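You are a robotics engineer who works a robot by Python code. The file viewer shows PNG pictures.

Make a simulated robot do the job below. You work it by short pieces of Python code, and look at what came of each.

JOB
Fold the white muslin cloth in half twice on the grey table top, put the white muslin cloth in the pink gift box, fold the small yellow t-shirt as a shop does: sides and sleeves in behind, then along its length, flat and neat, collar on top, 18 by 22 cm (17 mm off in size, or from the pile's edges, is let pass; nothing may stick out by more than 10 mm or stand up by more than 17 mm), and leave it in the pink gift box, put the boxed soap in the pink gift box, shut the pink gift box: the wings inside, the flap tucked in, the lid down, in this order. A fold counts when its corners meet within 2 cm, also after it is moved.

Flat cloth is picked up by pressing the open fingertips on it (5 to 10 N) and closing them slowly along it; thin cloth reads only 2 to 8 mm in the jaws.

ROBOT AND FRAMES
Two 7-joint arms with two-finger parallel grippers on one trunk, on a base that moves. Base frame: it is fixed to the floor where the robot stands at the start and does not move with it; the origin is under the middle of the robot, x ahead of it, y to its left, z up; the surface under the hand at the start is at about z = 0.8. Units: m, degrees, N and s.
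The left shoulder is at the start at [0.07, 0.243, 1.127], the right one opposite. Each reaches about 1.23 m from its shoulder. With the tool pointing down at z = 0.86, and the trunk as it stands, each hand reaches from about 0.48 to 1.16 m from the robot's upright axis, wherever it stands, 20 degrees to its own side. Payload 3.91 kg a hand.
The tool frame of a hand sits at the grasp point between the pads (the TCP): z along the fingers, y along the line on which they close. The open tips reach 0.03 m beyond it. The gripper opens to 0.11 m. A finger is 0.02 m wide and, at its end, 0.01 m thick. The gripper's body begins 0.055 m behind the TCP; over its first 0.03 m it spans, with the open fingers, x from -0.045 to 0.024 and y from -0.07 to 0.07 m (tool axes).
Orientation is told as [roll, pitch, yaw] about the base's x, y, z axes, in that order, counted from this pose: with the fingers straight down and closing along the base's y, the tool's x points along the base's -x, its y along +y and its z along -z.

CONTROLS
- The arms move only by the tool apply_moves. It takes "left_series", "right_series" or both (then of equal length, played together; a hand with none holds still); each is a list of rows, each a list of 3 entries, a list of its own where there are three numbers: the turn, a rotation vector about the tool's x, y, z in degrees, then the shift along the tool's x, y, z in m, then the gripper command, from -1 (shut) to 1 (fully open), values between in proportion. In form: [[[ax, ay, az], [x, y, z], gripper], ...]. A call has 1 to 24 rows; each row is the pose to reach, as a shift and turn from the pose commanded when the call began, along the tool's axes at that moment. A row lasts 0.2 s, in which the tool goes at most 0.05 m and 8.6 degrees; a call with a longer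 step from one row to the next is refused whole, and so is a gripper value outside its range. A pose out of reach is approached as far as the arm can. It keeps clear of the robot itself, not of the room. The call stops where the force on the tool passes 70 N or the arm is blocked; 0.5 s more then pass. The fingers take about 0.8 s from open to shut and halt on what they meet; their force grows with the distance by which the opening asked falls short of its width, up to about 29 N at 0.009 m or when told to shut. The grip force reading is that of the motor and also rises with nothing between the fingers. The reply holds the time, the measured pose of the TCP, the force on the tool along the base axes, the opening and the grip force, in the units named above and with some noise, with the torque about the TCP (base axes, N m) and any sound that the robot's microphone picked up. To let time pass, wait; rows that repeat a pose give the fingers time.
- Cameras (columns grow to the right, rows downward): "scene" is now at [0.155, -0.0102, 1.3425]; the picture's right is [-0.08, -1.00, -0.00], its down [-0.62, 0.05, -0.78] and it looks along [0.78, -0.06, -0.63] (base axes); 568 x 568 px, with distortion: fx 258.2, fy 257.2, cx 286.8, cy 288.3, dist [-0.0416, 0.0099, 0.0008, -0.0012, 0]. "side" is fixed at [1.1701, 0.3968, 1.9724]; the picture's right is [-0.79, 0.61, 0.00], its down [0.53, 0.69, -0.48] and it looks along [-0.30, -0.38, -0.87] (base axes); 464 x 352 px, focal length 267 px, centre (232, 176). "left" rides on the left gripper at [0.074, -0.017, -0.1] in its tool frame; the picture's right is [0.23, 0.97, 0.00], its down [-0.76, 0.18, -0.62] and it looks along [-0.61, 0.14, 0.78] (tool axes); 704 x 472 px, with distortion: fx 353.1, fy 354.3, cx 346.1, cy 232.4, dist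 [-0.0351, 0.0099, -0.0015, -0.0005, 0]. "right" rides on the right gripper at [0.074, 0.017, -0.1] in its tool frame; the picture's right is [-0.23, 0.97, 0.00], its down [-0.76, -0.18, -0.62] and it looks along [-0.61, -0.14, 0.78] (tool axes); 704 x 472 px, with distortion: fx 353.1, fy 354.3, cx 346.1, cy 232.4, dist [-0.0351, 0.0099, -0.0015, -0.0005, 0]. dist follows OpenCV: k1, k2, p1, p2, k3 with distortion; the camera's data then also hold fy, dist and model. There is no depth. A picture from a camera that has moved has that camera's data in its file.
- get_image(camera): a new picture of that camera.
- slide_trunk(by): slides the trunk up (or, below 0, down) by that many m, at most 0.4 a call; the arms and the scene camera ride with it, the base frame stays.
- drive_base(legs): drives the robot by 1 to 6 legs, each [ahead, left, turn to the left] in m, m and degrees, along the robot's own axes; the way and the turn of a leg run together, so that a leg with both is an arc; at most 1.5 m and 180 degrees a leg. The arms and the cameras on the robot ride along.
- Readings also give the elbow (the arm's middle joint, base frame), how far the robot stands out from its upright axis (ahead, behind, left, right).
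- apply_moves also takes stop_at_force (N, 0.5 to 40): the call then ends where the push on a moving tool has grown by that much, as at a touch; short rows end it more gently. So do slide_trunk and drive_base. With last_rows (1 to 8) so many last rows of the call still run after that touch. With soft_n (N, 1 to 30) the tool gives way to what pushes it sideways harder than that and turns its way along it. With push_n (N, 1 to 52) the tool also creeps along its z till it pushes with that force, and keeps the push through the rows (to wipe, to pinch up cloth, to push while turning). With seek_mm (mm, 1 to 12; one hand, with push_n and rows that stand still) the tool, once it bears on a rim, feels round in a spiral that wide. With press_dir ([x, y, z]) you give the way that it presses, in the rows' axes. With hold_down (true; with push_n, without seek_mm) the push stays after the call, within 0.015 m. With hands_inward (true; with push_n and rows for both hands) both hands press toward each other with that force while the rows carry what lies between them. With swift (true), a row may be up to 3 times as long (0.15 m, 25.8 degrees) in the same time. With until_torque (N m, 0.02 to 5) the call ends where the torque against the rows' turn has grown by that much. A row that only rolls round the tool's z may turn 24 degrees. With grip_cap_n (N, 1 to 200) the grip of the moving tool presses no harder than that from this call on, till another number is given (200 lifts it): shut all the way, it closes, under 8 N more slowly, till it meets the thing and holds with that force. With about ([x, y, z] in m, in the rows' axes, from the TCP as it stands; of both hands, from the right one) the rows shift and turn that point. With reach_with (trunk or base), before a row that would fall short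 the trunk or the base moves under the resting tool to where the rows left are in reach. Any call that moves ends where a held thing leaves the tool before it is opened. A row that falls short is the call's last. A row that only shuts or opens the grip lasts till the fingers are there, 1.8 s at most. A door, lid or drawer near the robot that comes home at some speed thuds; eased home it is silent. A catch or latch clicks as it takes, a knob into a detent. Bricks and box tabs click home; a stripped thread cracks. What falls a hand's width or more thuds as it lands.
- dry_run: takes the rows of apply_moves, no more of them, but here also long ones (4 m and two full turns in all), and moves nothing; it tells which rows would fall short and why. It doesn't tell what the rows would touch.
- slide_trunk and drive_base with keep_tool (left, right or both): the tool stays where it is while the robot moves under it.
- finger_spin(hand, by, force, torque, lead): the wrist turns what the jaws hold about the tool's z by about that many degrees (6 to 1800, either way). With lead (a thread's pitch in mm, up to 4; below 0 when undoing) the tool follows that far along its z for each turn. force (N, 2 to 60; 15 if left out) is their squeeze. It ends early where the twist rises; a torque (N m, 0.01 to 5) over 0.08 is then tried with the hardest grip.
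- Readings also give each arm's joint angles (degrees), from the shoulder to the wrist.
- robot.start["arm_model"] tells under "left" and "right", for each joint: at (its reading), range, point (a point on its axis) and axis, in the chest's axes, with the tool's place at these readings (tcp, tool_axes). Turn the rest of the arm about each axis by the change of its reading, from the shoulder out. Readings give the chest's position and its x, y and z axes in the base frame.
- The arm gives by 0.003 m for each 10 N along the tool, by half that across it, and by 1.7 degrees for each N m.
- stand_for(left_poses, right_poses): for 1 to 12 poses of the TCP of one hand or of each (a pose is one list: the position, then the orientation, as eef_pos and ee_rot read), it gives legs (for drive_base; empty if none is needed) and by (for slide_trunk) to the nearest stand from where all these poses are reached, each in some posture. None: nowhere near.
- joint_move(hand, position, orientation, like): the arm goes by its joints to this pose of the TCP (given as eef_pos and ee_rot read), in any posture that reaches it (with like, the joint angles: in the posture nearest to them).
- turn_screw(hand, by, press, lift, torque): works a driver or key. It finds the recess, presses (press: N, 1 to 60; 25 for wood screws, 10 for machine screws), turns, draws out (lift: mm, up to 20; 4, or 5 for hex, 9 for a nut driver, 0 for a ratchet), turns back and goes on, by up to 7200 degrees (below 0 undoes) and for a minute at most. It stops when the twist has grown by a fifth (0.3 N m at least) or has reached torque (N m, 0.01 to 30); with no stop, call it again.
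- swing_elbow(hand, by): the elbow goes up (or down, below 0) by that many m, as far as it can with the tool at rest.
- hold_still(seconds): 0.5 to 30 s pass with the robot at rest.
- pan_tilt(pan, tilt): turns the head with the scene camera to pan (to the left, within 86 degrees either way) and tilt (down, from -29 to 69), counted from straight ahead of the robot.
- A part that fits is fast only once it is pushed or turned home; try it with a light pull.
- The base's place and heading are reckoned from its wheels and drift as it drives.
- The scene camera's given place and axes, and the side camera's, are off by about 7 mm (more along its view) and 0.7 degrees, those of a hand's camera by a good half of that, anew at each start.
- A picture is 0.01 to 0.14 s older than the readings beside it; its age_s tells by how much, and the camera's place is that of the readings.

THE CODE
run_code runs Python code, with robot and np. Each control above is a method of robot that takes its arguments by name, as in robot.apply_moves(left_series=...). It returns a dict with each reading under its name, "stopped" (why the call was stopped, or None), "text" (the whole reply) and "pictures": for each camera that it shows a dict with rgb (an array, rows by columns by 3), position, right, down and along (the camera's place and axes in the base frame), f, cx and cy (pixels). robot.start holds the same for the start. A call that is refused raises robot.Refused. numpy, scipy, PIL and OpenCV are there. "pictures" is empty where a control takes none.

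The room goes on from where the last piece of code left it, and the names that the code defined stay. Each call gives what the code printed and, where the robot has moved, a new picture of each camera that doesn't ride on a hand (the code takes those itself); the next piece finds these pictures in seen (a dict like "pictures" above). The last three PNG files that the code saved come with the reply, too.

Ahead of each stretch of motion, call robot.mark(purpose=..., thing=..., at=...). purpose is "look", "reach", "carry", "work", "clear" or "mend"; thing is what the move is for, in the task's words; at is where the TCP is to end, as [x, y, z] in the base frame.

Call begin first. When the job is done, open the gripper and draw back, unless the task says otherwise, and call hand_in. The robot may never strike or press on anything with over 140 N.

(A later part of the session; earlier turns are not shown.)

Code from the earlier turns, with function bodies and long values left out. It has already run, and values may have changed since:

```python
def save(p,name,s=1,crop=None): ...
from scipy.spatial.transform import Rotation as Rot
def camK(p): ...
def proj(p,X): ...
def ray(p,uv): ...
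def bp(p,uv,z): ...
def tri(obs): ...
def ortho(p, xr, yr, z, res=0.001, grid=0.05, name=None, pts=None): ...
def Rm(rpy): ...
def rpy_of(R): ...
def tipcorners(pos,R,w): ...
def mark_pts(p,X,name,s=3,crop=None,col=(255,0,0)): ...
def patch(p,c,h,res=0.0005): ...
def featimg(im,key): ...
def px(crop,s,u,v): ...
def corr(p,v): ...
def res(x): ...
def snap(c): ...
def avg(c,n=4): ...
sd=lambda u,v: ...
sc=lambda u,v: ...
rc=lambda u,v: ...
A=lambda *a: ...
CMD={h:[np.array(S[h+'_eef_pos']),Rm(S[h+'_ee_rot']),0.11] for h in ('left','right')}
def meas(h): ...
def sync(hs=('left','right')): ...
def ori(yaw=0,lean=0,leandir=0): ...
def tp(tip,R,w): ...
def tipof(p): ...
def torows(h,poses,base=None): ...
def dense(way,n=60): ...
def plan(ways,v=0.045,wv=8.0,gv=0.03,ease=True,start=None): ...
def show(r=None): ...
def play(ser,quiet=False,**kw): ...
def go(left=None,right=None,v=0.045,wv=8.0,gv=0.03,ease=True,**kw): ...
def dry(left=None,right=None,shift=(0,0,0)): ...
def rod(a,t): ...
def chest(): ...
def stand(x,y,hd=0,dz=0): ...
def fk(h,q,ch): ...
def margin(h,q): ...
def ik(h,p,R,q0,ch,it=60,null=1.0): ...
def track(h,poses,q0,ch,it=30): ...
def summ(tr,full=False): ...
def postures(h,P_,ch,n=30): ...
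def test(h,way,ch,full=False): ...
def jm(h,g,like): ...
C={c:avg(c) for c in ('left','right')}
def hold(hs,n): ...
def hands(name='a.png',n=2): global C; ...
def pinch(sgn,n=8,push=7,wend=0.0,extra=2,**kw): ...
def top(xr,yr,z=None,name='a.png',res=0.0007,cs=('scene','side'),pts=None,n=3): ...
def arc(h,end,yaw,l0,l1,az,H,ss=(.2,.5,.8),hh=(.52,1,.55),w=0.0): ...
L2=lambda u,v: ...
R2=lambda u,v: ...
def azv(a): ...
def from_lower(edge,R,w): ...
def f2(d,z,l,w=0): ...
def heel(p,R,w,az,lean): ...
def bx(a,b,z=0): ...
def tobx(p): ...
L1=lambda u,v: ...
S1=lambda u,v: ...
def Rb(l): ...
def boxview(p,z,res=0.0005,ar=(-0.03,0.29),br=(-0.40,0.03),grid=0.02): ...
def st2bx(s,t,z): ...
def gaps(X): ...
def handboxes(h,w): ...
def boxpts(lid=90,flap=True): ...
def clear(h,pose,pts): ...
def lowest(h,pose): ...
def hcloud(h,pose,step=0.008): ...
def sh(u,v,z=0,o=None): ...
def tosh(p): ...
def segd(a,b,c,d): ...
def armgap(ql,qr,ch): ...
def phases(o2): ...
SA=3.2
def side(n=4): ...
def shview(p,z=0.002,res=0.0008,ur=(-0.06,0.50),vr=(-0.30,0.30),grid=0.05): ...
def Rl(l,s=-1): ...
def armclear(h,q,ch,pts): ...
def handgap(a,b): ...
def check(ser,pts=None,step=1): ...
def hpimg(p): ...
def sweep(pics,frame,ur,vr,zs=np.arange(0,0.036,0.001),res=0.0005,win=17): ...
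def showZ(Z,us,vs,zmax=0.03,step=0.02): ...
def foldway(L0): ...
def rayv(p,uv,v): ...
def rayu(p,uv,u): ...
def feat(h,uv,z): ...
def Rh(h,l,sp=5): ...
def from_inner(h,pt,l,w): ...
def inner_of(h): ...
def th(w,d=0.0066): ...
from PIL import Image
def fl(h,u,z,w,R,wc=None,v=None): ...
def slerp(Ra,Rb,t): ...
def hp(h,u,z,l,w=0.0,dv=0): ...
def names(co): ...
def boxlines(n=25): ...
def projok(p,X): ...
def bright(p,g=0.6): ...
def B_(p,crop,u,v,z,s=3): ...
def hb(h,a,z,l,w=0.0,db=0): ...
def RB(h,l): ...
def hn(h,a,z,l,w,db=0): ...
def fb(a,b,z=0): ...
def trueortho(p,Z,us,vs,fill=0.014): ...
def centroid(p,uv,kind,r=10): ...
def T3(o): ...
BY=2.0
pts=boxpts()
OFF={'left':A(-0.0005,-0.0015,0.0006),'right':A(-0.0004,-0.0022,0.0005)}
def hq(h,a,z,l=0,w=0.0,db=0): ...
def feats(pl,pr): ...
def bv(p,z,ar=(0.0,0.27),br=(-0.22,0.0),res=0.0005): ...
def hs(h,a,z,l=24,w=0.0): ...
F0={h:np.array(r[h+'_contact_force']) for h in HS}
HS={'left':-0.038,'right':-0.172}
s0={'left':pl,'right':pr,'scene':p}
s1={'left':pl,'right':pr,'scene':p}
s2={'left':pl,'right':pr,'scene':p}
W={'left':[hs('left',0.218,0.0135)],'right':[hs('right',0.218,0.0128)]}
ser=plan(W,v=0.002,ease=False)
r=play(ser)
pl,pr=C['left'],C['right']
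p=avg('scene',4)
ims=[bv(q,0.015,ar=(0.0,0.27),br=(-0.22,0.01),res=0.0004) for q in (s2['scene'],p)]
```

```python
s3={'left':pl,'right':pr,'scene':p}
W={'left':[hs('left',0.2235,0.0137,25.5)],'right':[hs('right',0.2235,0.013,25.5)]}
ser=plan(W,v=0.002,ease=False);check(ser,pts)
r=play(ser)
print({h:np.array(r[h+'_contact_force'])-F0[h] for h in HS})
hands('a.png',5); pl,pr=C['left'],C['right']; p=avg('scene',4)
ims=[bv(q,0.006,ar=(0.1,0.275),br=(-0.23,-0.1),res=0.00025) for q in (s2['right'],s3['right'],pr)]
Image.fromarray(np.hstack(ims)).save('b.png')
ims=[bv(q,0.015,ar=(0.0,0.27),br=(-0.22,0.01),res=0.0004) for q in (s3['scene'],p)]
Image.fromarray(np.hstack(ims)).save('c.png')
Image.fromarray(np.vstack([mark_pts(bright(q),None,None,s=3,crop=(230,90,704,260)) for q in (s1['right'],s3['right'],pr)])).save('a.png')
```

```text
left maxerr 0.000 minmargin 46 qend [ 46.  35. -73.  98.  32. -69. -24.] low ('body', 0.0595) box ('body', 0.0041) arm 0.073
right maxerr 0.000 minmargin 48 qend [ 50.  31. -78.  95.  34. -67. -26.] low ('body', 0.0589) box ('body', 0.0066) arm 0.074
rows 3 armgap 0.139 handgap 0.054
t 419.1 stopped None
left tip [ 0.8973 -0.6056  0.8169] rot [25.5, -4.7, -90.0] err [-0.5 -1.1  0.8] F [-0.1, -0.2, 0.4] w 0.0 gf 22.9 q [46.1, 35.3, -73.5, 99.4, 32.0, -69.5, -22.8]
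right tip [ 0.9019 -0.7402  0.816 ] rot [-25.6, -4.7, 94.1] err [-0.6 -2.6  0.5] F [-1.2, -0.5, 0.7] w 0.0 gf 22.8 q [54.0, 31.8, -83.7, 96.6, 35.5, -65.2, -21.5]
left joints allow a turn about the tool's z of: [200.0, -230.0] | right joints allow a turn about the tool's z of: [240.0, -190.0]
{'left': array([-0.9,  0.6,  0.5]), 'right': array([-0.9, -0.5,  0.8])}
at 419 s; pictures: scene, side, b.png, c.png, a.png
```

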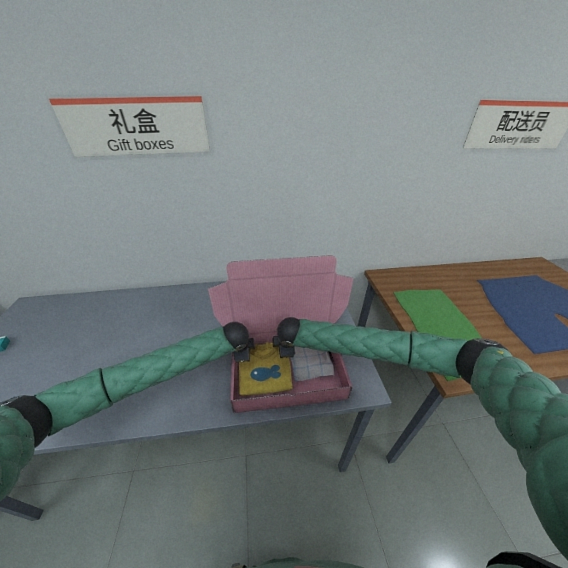

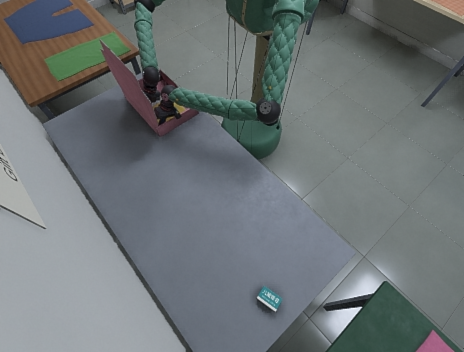

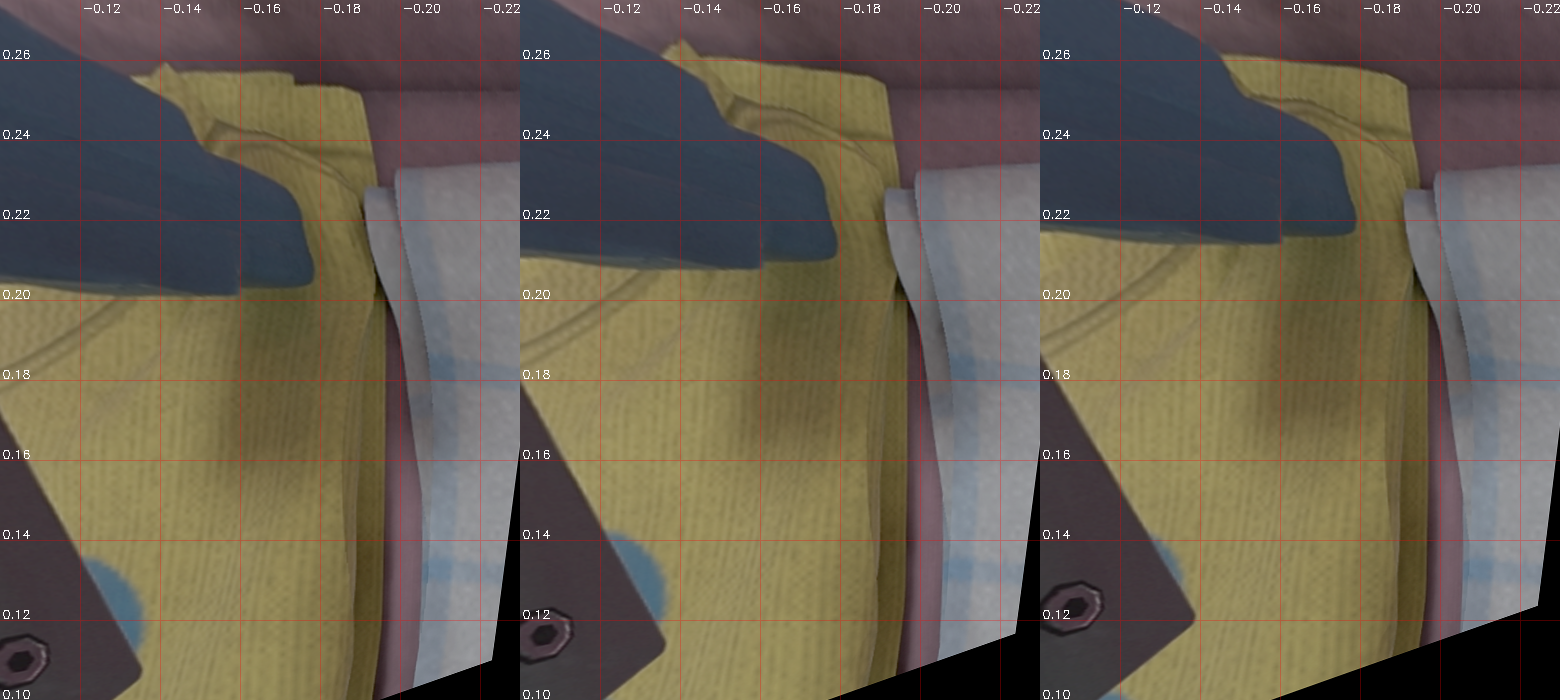

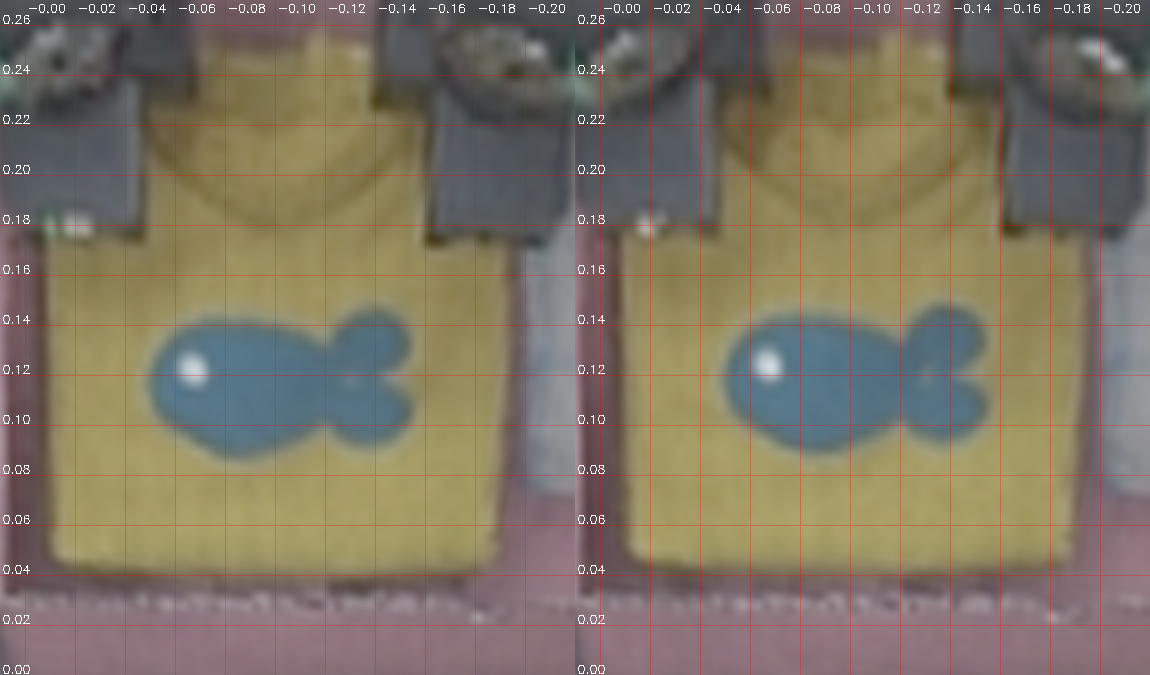

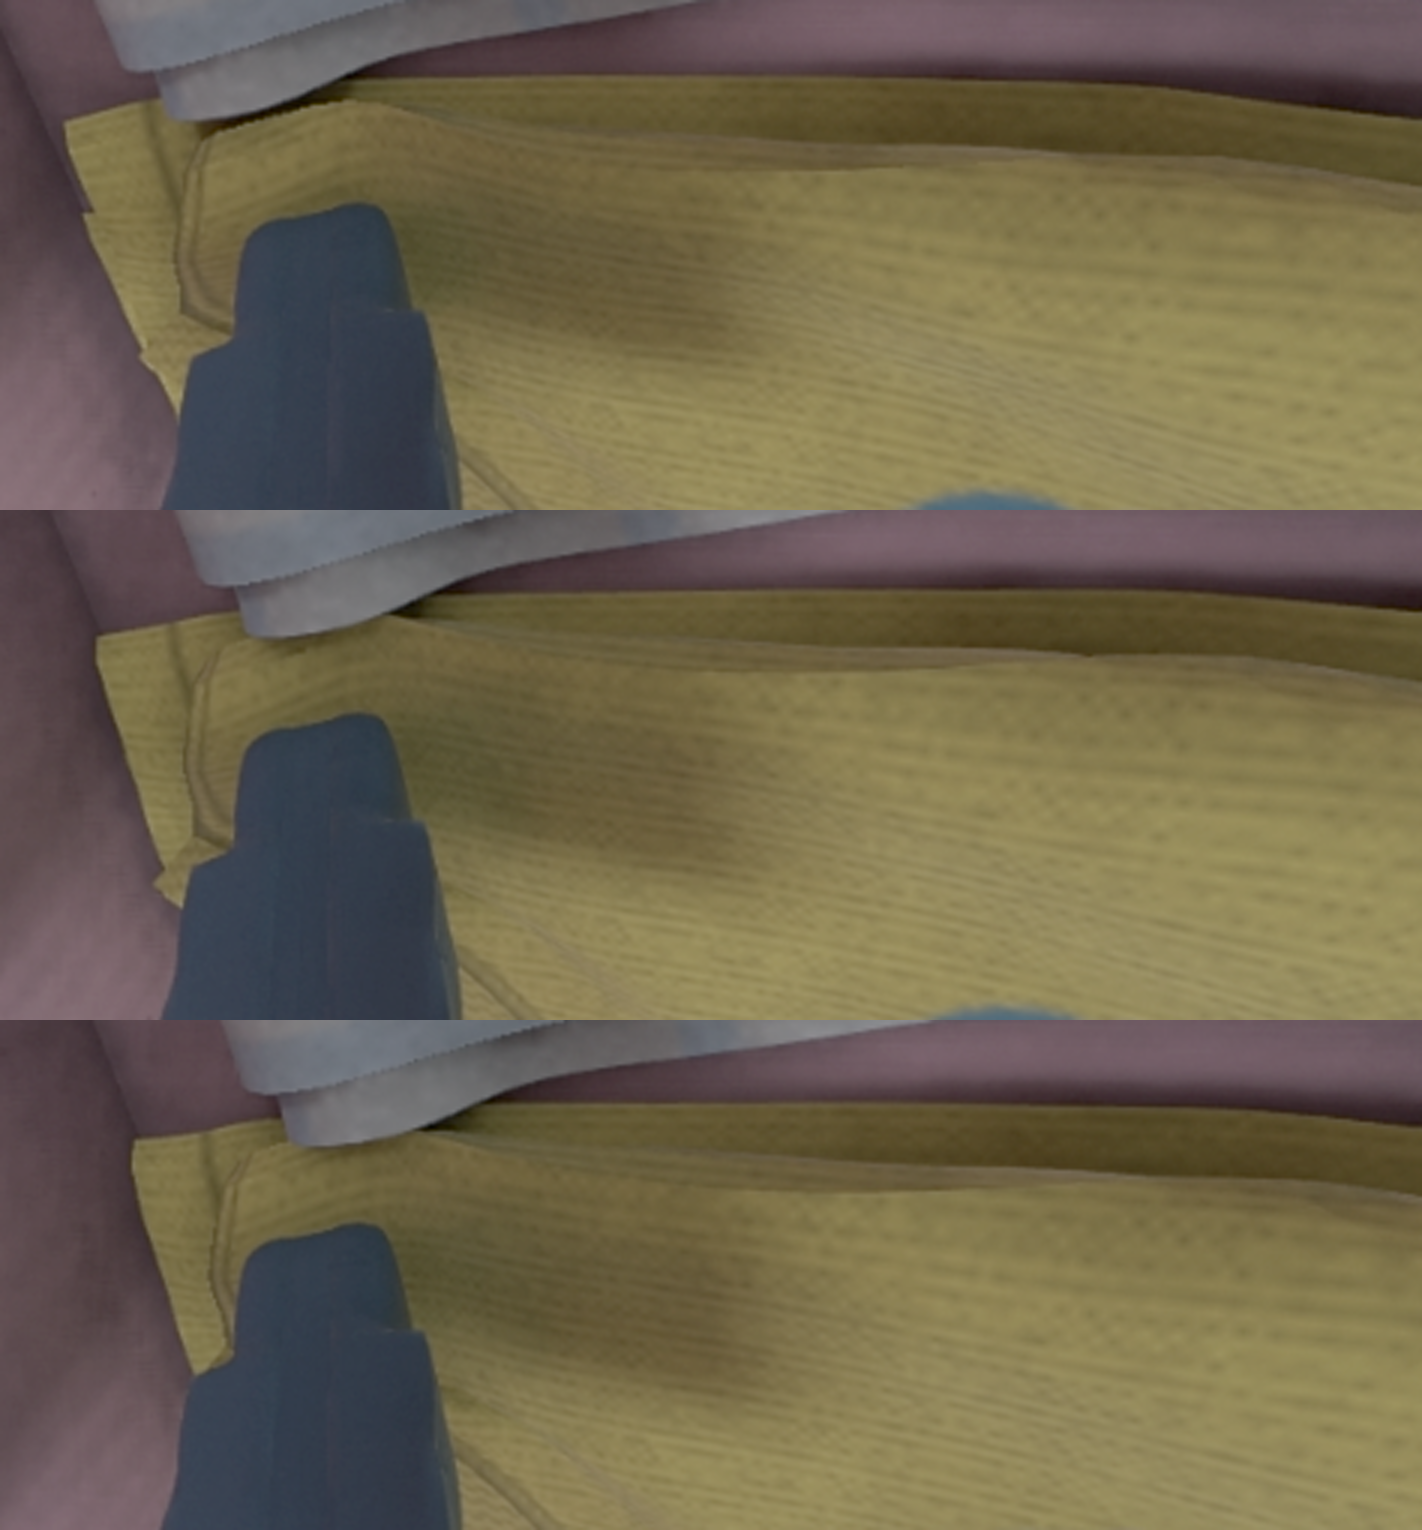

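```python
def RV(h,l=0,sp=2):
    return Rot.from_euler('z',BY-SA,degrees=True).as_matrix()@Rh(h,l,sp)
def hv(h,a,b,z,w,l=0,sp=2):
    R=RV(h,l,sp);q=tp(fb(a,b,z),R,w);return (q[0]-OFF[h],R,w)
EB={'left':-0.023,'right':-0.174}
W={h:[hs(h,0.215,0.04,23),hv(h,0.192,(HS[h]+EB[h])/2,0.055,0.045,11,3),hv(h,0.178,EB[h],0.05,0.1,0)] for h in ('left','right')}
ser=plan(W,v=0.02,wv=6,gv=0.022)
for h in ser: ser[h]+=[ser[h][-1]]
check(ser,pts)
print([clear(h,hv(h,0.178,EB[h],0.004,0.1),pts) for h in EB],[clear(h,hv(h,0.108,EB[h],0.004,0.1),pts) for h in EB])
robot.mark(purpose='reach',thing='small yellow t-shirt',at=list(map(float,W['right'][-1][0])))
r=play(ser)
hands('a.png',5); pl,pr=C['left'],C['right']; p=avg('scene',4)
mark_pts(p,None,'b.png',s=6,crop=(200,290,370,430));
```

```text
left maxerr 0.000 minmargin 36 qend [ 61.  36. -85.  96.  66. -78. -26.] low ('body', 0.0724) box ('body', 0.0056) arm 0.025
right maxerr 0.000 minmargin 36 qend [ 62.  29. -87.  92.  66. -78. -29.] low ('body', 0.0722) box ('body', 0.0076) arm 0.026
rows 8 armgap 0.138 handgap 0.053
[('f-', 0.0092), ('body', 0.0095)] [('f+', 0.0092), ('body', 0.0446)]
t 421.0 stopped None
left tip [ 0.8519 -0.5925  0.8529] rot [0.0, -2.0, -88.2] err [ 0.  -1.5  0.5] F [0.5, -0.1, 0.2] w 0.0998 gf 0.1 q [50.2, 34.5, -70.7, 97.5, 58.1, -86.9, -29.6]
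right tip [ 0.8562 -0.7432  0.8521] rot [0.1, -2.1, 92.2] err [-0.8 -2.  -0.4] F [-0.1, -0.4, 0.5] w 0.1004 gf 0.0 q [58.7, 29.9, -82.0, 94.2, 63.0, -81.9, -29.4]
left joints allow a turn about the tool's z of: [150.0, -250.0] | right joints allow a turn about the tool's z of: [250.0, -140.0]
at 421 s; pictures: scene, side, a.png, b.png
```

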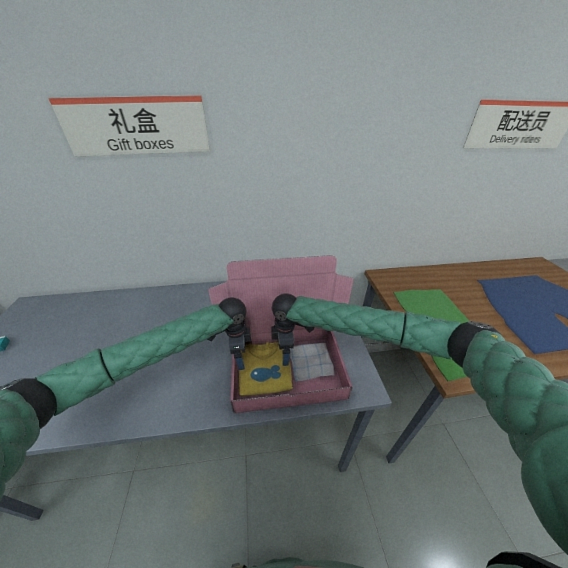

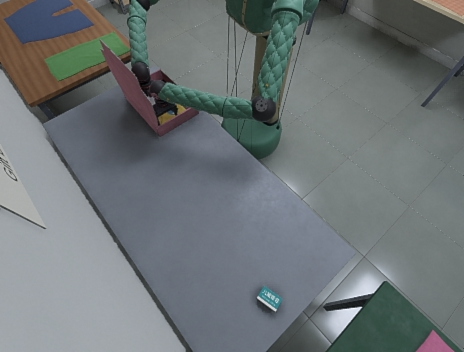

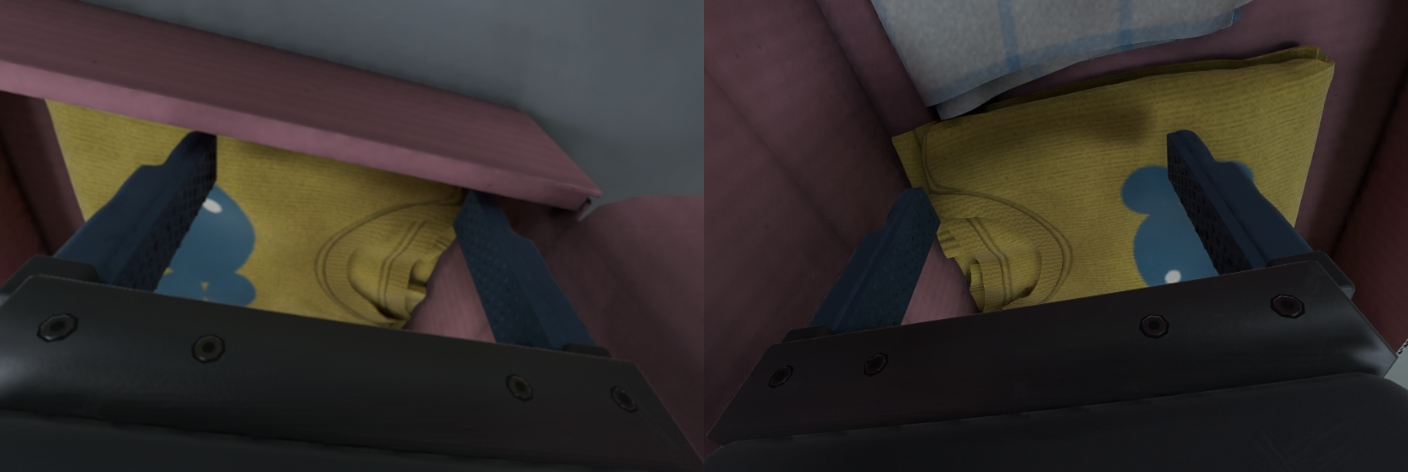

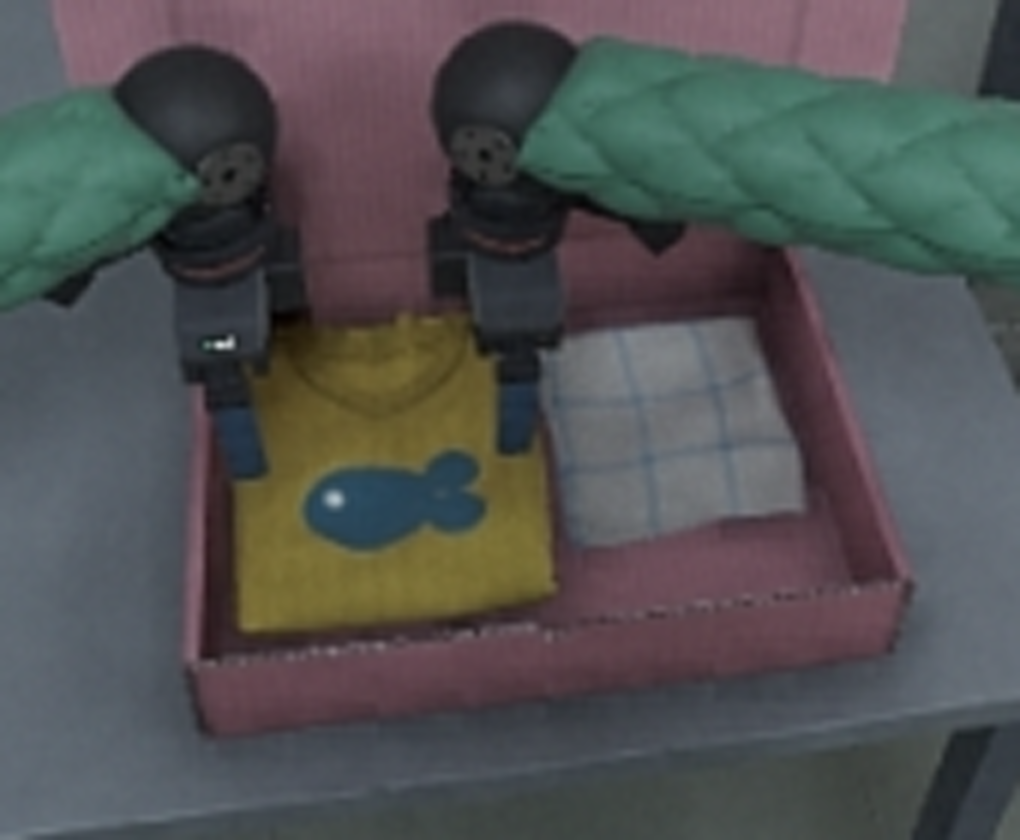

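```python
def pat(a,bs,zp=0.004,zup=0.034,w=0.1,dwell=4,first=False):
    ser={}
    for h,b in bs.items():
        aa=a[h] if isinstance(a,dict) else a
        rows=[] if first else [hv(h,aa,b,zup,w),hv(h,aa,b,zup-0.003,w)]
        rows+=[hv(h,aa,b,z,w) for z in ((0.035,) if first else ())+(0.02,0.012,0.007,zp)]+[hv(h,aa,b,zp,w)]*dwell
        ser[h]=rows
    return ser
def lift(bs,zup=0.034):
    o={}
    for h in bs:
        p_,R,w=CMD[h];z=tipof(CMD[h])[2]-0.803
        o[h]=[(p_+A(0,0,(zup-z)*t),R,w) for t in (0.35,0.85,1.0)]
    return o
robot.mark(purpose='work',thing='small yellow t-shirt',at=list(map(float,hv('right',0.106,EB['right'],0.004,0.1)[0])))
r=play(pat(0.178,EB,first=True))
print(r['left_mean force'],r['right_mean force'],r['left_moment'],r['right_moment'])
hands('a.png',3)
```

```text
t 422.9 stopped None
left tip [ 0.8514 -0.5928  0.8102] rot [-0.3, -2.1, -88.2] err [-0.4 -1.7  3.8] F [1.1, -0.6, 7.7] w 0.0996 gf 0.0 q [48.8, 33.5, -72.3, 93.9, 57.0, -83.5, -31.0]
right tip [ 0.8567 -0.743   0.8101] rot [0.4, -2.3, 92.1] err [-0.1 -1.9  3.6] F [0.9, -0.9, 8.8] w 0.0994 gf 0.1 q [56.5, 28.7, -82.7, 90.4, 61.6, -79.2, -31.1]
left joints allow a turn about the tool's z of: [150.0, -250.0] | right joints allow a turn about the tool's z of: [250.0, -140.0]
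[1.46, -0.6, 7.78] [0.05, -0.51, 8.6] [0.03, 0.32, -0.02] [0.12, 0.31, -0.01]
at 425 s; pictures: scene, side, a.png
```

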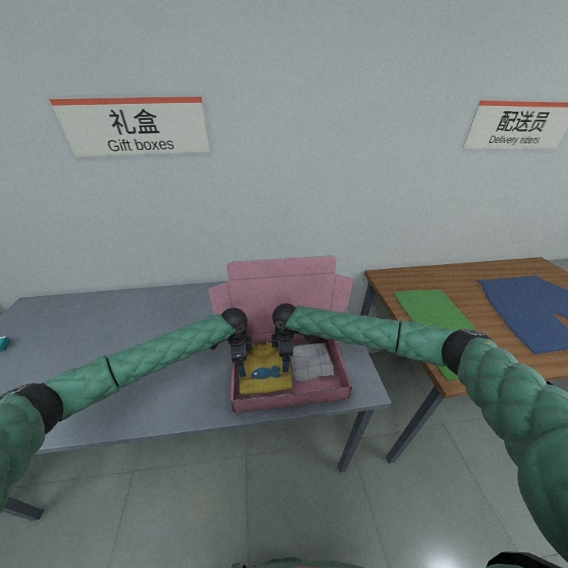

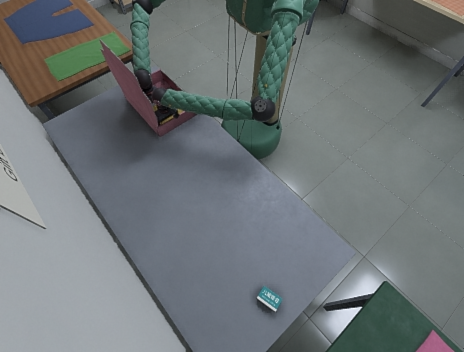

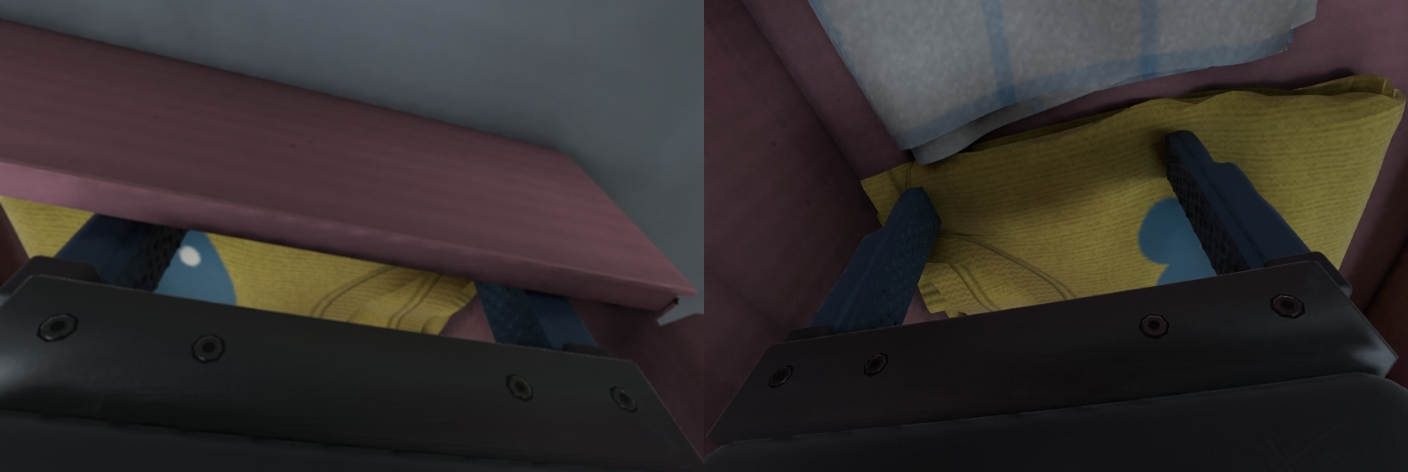

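```python
for a in (0.154,0.13,0.106):
    L_=lift(EB);P_=pat(a,EB,zp=0.0025,dwell=3)
    r=play({h:L_[h]+P_[h] for h in EB},quiet=True)
    print(a,r['stopped'],r['left_mean force'],r['right_mean force'],np.round(tobx(tipof(meas('left')))[2]-0.803,4),np.round(tobx(tipof(meas('right')))[2]-0.803,4))
    if r['stopped']: break
r=play(lift(EB,0.045))
hands('a.png',5); pl,pr=C['left'],C['right']; p=avg('scene',4)
mark_pts(p,None,'b.png',s=6,crop=(200,290,370,430));
```

```text
0.154 None [1.41, -0.39, 10.75] [-0.67, -0.09, 11.83] 0.0073 0.0074
0.13 None [1.15, 0.15, 10.73] [-0.42, -0.22, 13.35] 0.0074 0.0076
0.106 None [-0.86, -0.92, 10.6] [-1.3, 0.59, 11.32] 0.0077 0.0072
t 436.3 stopped None
left tip [ 0.7797 -0.5949  0.8493] rot [0.1, -2.0, -88.2] err [-0.3 -1.4  1.3] F [0.1, -0.6, -0.2] w 0.0998 gf 0.0 q [47.0, 37.6, -71.8, 106.4, 55.8, -87.5, -23.9]
right tip [ 0.7843 -0.7463  0.8484] rot [0.0, -2.2, 92.1] err [-0.8 -2.7  0.4] F [-0.1, -0.1, 0.2] w 0.0998 gf 0.1 q [55.8, 33.3, -82.7, 103.4, 60.0, -82.9, -23.5]
left joints allow a turn about the tool's z of: [160.0, -230.0] | right joints allow a turn about the tool's z of: [240.0, -150.0]
at 436 s; pictures: scene, side, a.png, b.png
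```

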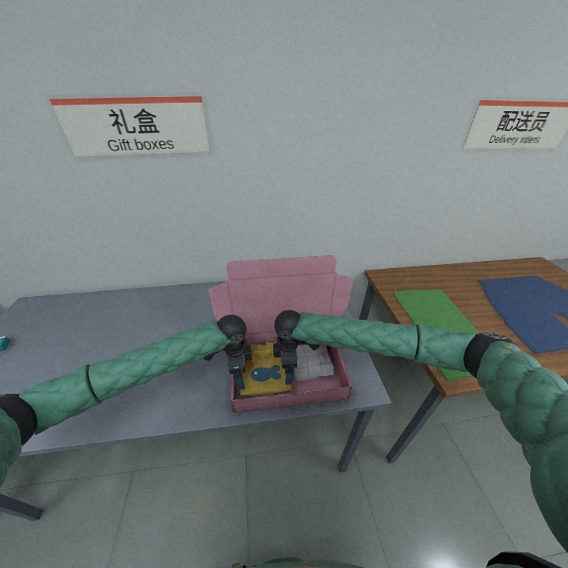

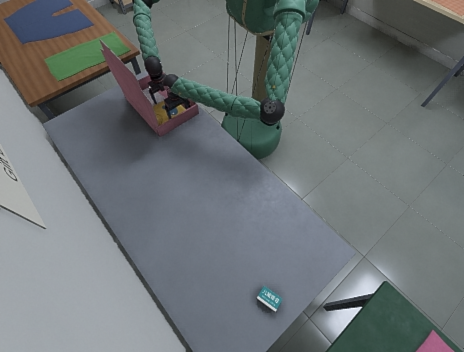

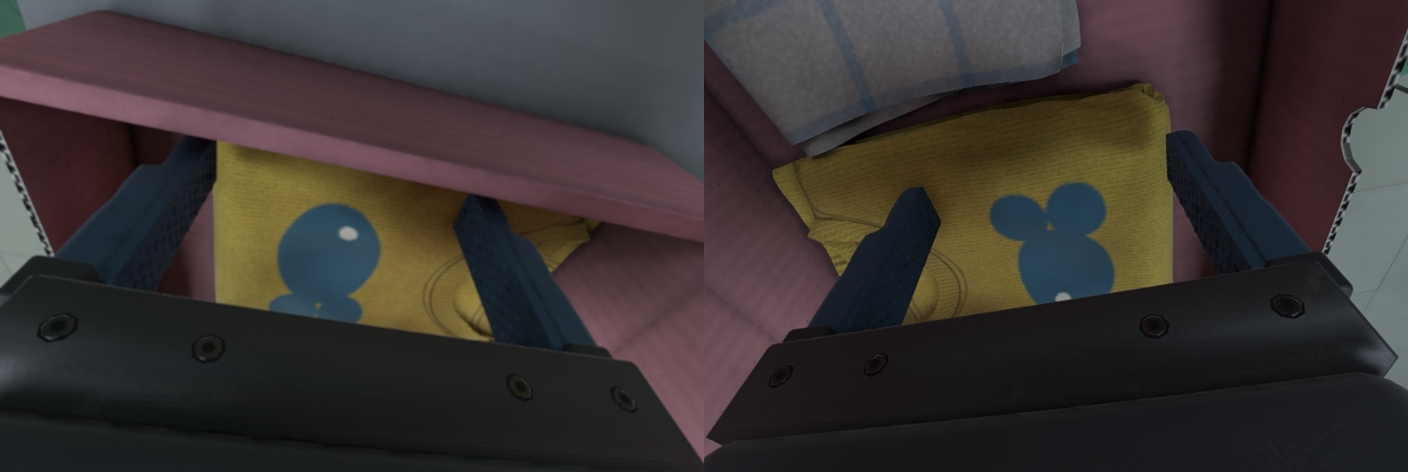

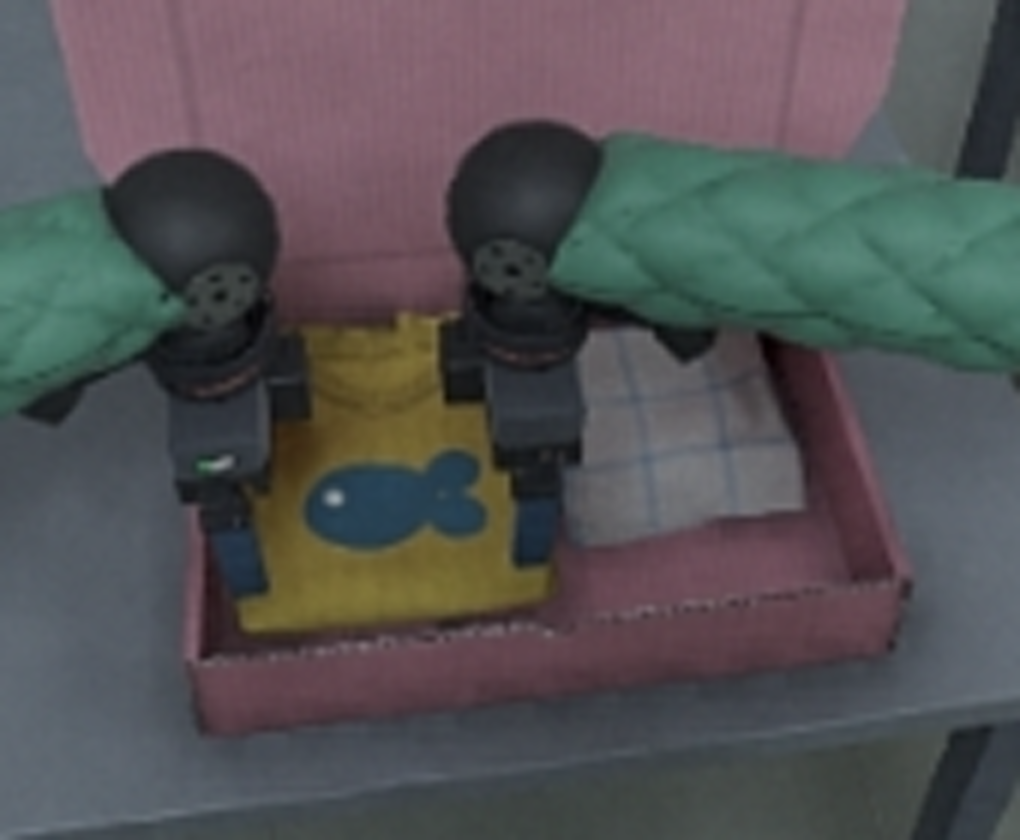

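```python
Z,best,us,vs=sweep([pl,pr],fb,(0.0,0.26),(-0.21,0.01),zs=np.arange(0.004,0.036,0.001))
Image.fromarray(showZ(Z,us,vs,zmax=0.035)).resize((880,1040)).save('b.png')
print('eye',T3([(pl,centroid(pl,(347,233),0,13)),(pr,(1063-704,297))]))
print('tail gap',T3([(pl,(318,305)),(pr,(1049-704,226))]))
Image.fromarray(np.hstack([mark_pts(bright(pl),None,None,s=2,crop=(150,100,650,360)),mark_pts(bright(pr),None,None,s=2,crop=(40,70,520,330))])).save('a.png')
```

```text
eye (array([ 0.1177, -0.0677,  0.0207]), [0.0003, 0.0003])
tail gap (array([ 0.1125, -0.1312,  0.0223]), [0.0006, 0.0006])
at 436 s; pictures: b.png, a.png
```

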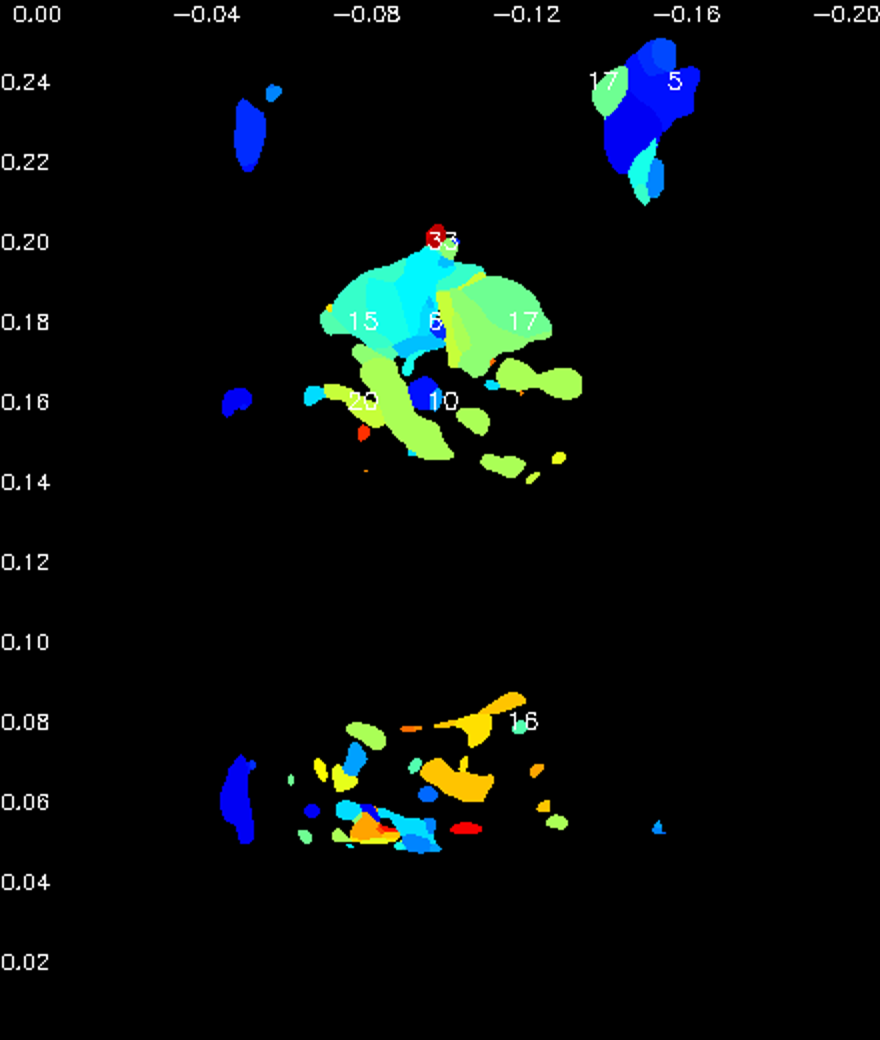

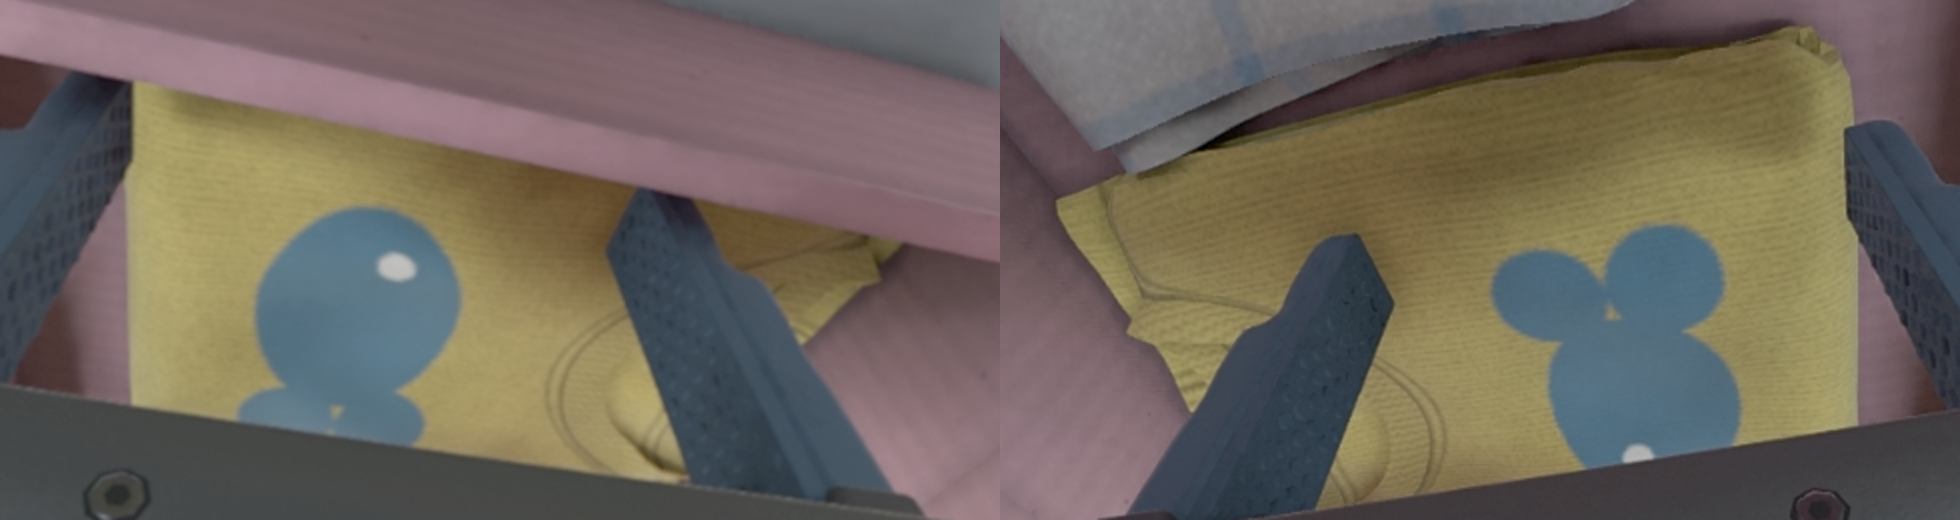

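```python
def patrows(h,a,b,zp=0.0025,zup=0.036,w=0.1,dwell=3,sp=5):
    return [hv(h,a,b,z,w,0,sp) for z in (zup,zup-0.003,0.02,0.012,0.007,zp)+(zp,)*dwell]
def hover(h,q,n):
    d=dense([tuple(CMD[h]),q],n);return d[1:]
A_=0.1045
def mid(h,q): 
    d=dense([tuple(CMD[h]),q],2);return [d[1]]
s5={h:patrows(h,A_,b) for h,b in (('left',-0.05),('right',-0.153))}
s5={h:mid(h,s5[h][0])+s5[h] for h in s5}
check(s5,pts)
robot.mark(purpose='work',thing='small yellow t-shirt',at=list(map(float,hv('right',A_,-0.118,0.004,0.1)[0])))
r=play(s5,quiet=True);print(r['left_mean force'],r['right_mean force'])
L_=lift(EB,0.036);pl_=patrows('left',A_,-0.083);q=hv('right',A_,-0.19,0.045,0.1,0,5)
s6={'left':L_['left']+pl_,'right':L_['right']+[q]*len(pl_)}
check(s6,pts)
r=play(s6,quiet=True);print(r['left_mean force'],r['right_mean force'])
L_=lift(['left'],0.04);pr_=patrows('right',A_,-0.118)
lq=[hv('left',A_+0.003*i,-0.083+0.07*min(1,(i+1)/3),0.04+0.06*min(1,(i+1)/3),0.1,0,5) for i in range(3)]
rq=[hv('right',A_,-0.19+0.072*t,0.042,0.1,0,5) for t in (0.25,0.65)]
s7={'left':L_['left']+lq+[lq[-1]]*(len(pr_)-1),'right':[tuple(CMD['right'])]*3+rq+pr_}
check(s7,pts)
r=play(s7,quiet=True);print(r['left_mean force'],r['right_mean force'])
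W={'left':[hv('left',0.125,-0.02,0.14,0.1,2,5),hv('left',0.135,-0.03,0.17,0.1,4,5)],'right':[hv('right',A_,-0.12,0.045,0.1,0,5),hv('right',0.135,-0.171,0.17,0.1,4,5)]}
ser=plan(W,v=0.035);check(ser,pts)
robot.mark(purpose='clear',thing='small yellow t-shirt',at=list(map(float,W['right'][-1][0])))
r=play(ser)
hands('a.png',6); pl,pr=C['left'],C['right']; p=avg('scene',4)
Z,best,us,vs=sweep([pl,pr],fb,(0.0,0.27),(-0.21,0.01),zs=np.arange(0.002,0.034,0.001))
Image.fromarray(np.hstack([showZ(Z,us,vs,zmax=0.035),bv(pl,0.013,(0,0.27),(-0.21,0.01)),bv(pr,0.013,(0,0.27),(-0.21,0.01))])).resize((1980,810),Image.LANCZOS).save('b.png')
```

```text
left maxerr 0.000 minmargin 32 qend [ 54.  36. -85. 101.  60. -75. -21.] low ('body', 0.0865) box ('body', 0.0231) arm 0.097
right maxerr 0.000 minmargin 35 qend [ 56.  31. -87.  98.  61. -75. -24.] low ('body', 0.0866) box ('body', 0.0401) arm 0.098
rows 10 armgap 0.108 handgap 0.023
[-0.31, -0.23, 13.78] [-0.26, -0.52, 13.46]
left maxerr 0.000 minmargin 35 qend [ 55.  33. -86.  99.  60. -75. -19.] low ('body', 0.0865) box ('body', 0.0324) arm 0.098
right maxerr 0.000 minmargin 37 qend [ 59.  35. -87. 102.  64. -76. -25.] low ('body', 0.0985) box ('f+', 0.045) arm 0.098
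rows 12 armgap 0.108 handgap 0.023
[-1.78, 1.27, 14.57] [0.01, -0.14, 0.21]
left maxerr 0.000 minmargin 34 qend [ 63.  42. -88. 108.  68. -77. -20.] low ('body', 0.0998) box ('f+', 0.0267) arm 0.092
right maxerr 0.000 minmargin 37 qend [ 56.  28. -88.  97.  61. -76. -22.] low ('body', 0.0866) box ('body', 0.0402) arm 0.098
rows 14 armgap 0.112 handgap 0.027
[0.53, -0.31, 0.28] [-2.44, -1.76, 15.19]
left maxerr 0.000 minmargin 30 qend [ 70.  41. -89. 110.  69. -78. -17.] low ('body', 0.2008) box ('f-', 0.0467) arm 0.083
right maxerr 0.000 minmargin 36 qend [ 71.  35. -89. 107.  70. -79. -20.] low ('body', 0.0962) box ('body', 0.0448) arm 0.083
rows 7 armgap 0.114 handgap 0.031
t 447.0 stopped None
left tip [ 0.8084 -0.6009  0.9729] rot [4.0, -4.7, -88.6] err [-0.8 -1.5  0.5] F [0.3, -0.3, -0.6] w 0.0998 gf 0.1 q [53.5, 38.9, -67.5, 112.0, 60.9, -91.9, -22.1]
right tip [ 0.8131 -0.7421  0.9729] rot [-3.8, -5.0, 92.3] err [-0.8 -2.4  0.4] F [-0.2, -0.3, -0.1] w 0.0998 gf 0.1 q [61.9, 34.9, -77.7, 109.0, 64.9, -86.9, -22.2]
left joints allow a turn about the tool's z of: [150.0, -210.0] | right joints allow a turn about the tool's z of: [220.0, -150.0]
at 447 s; pictures: scene, side, a.png, b.png
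```

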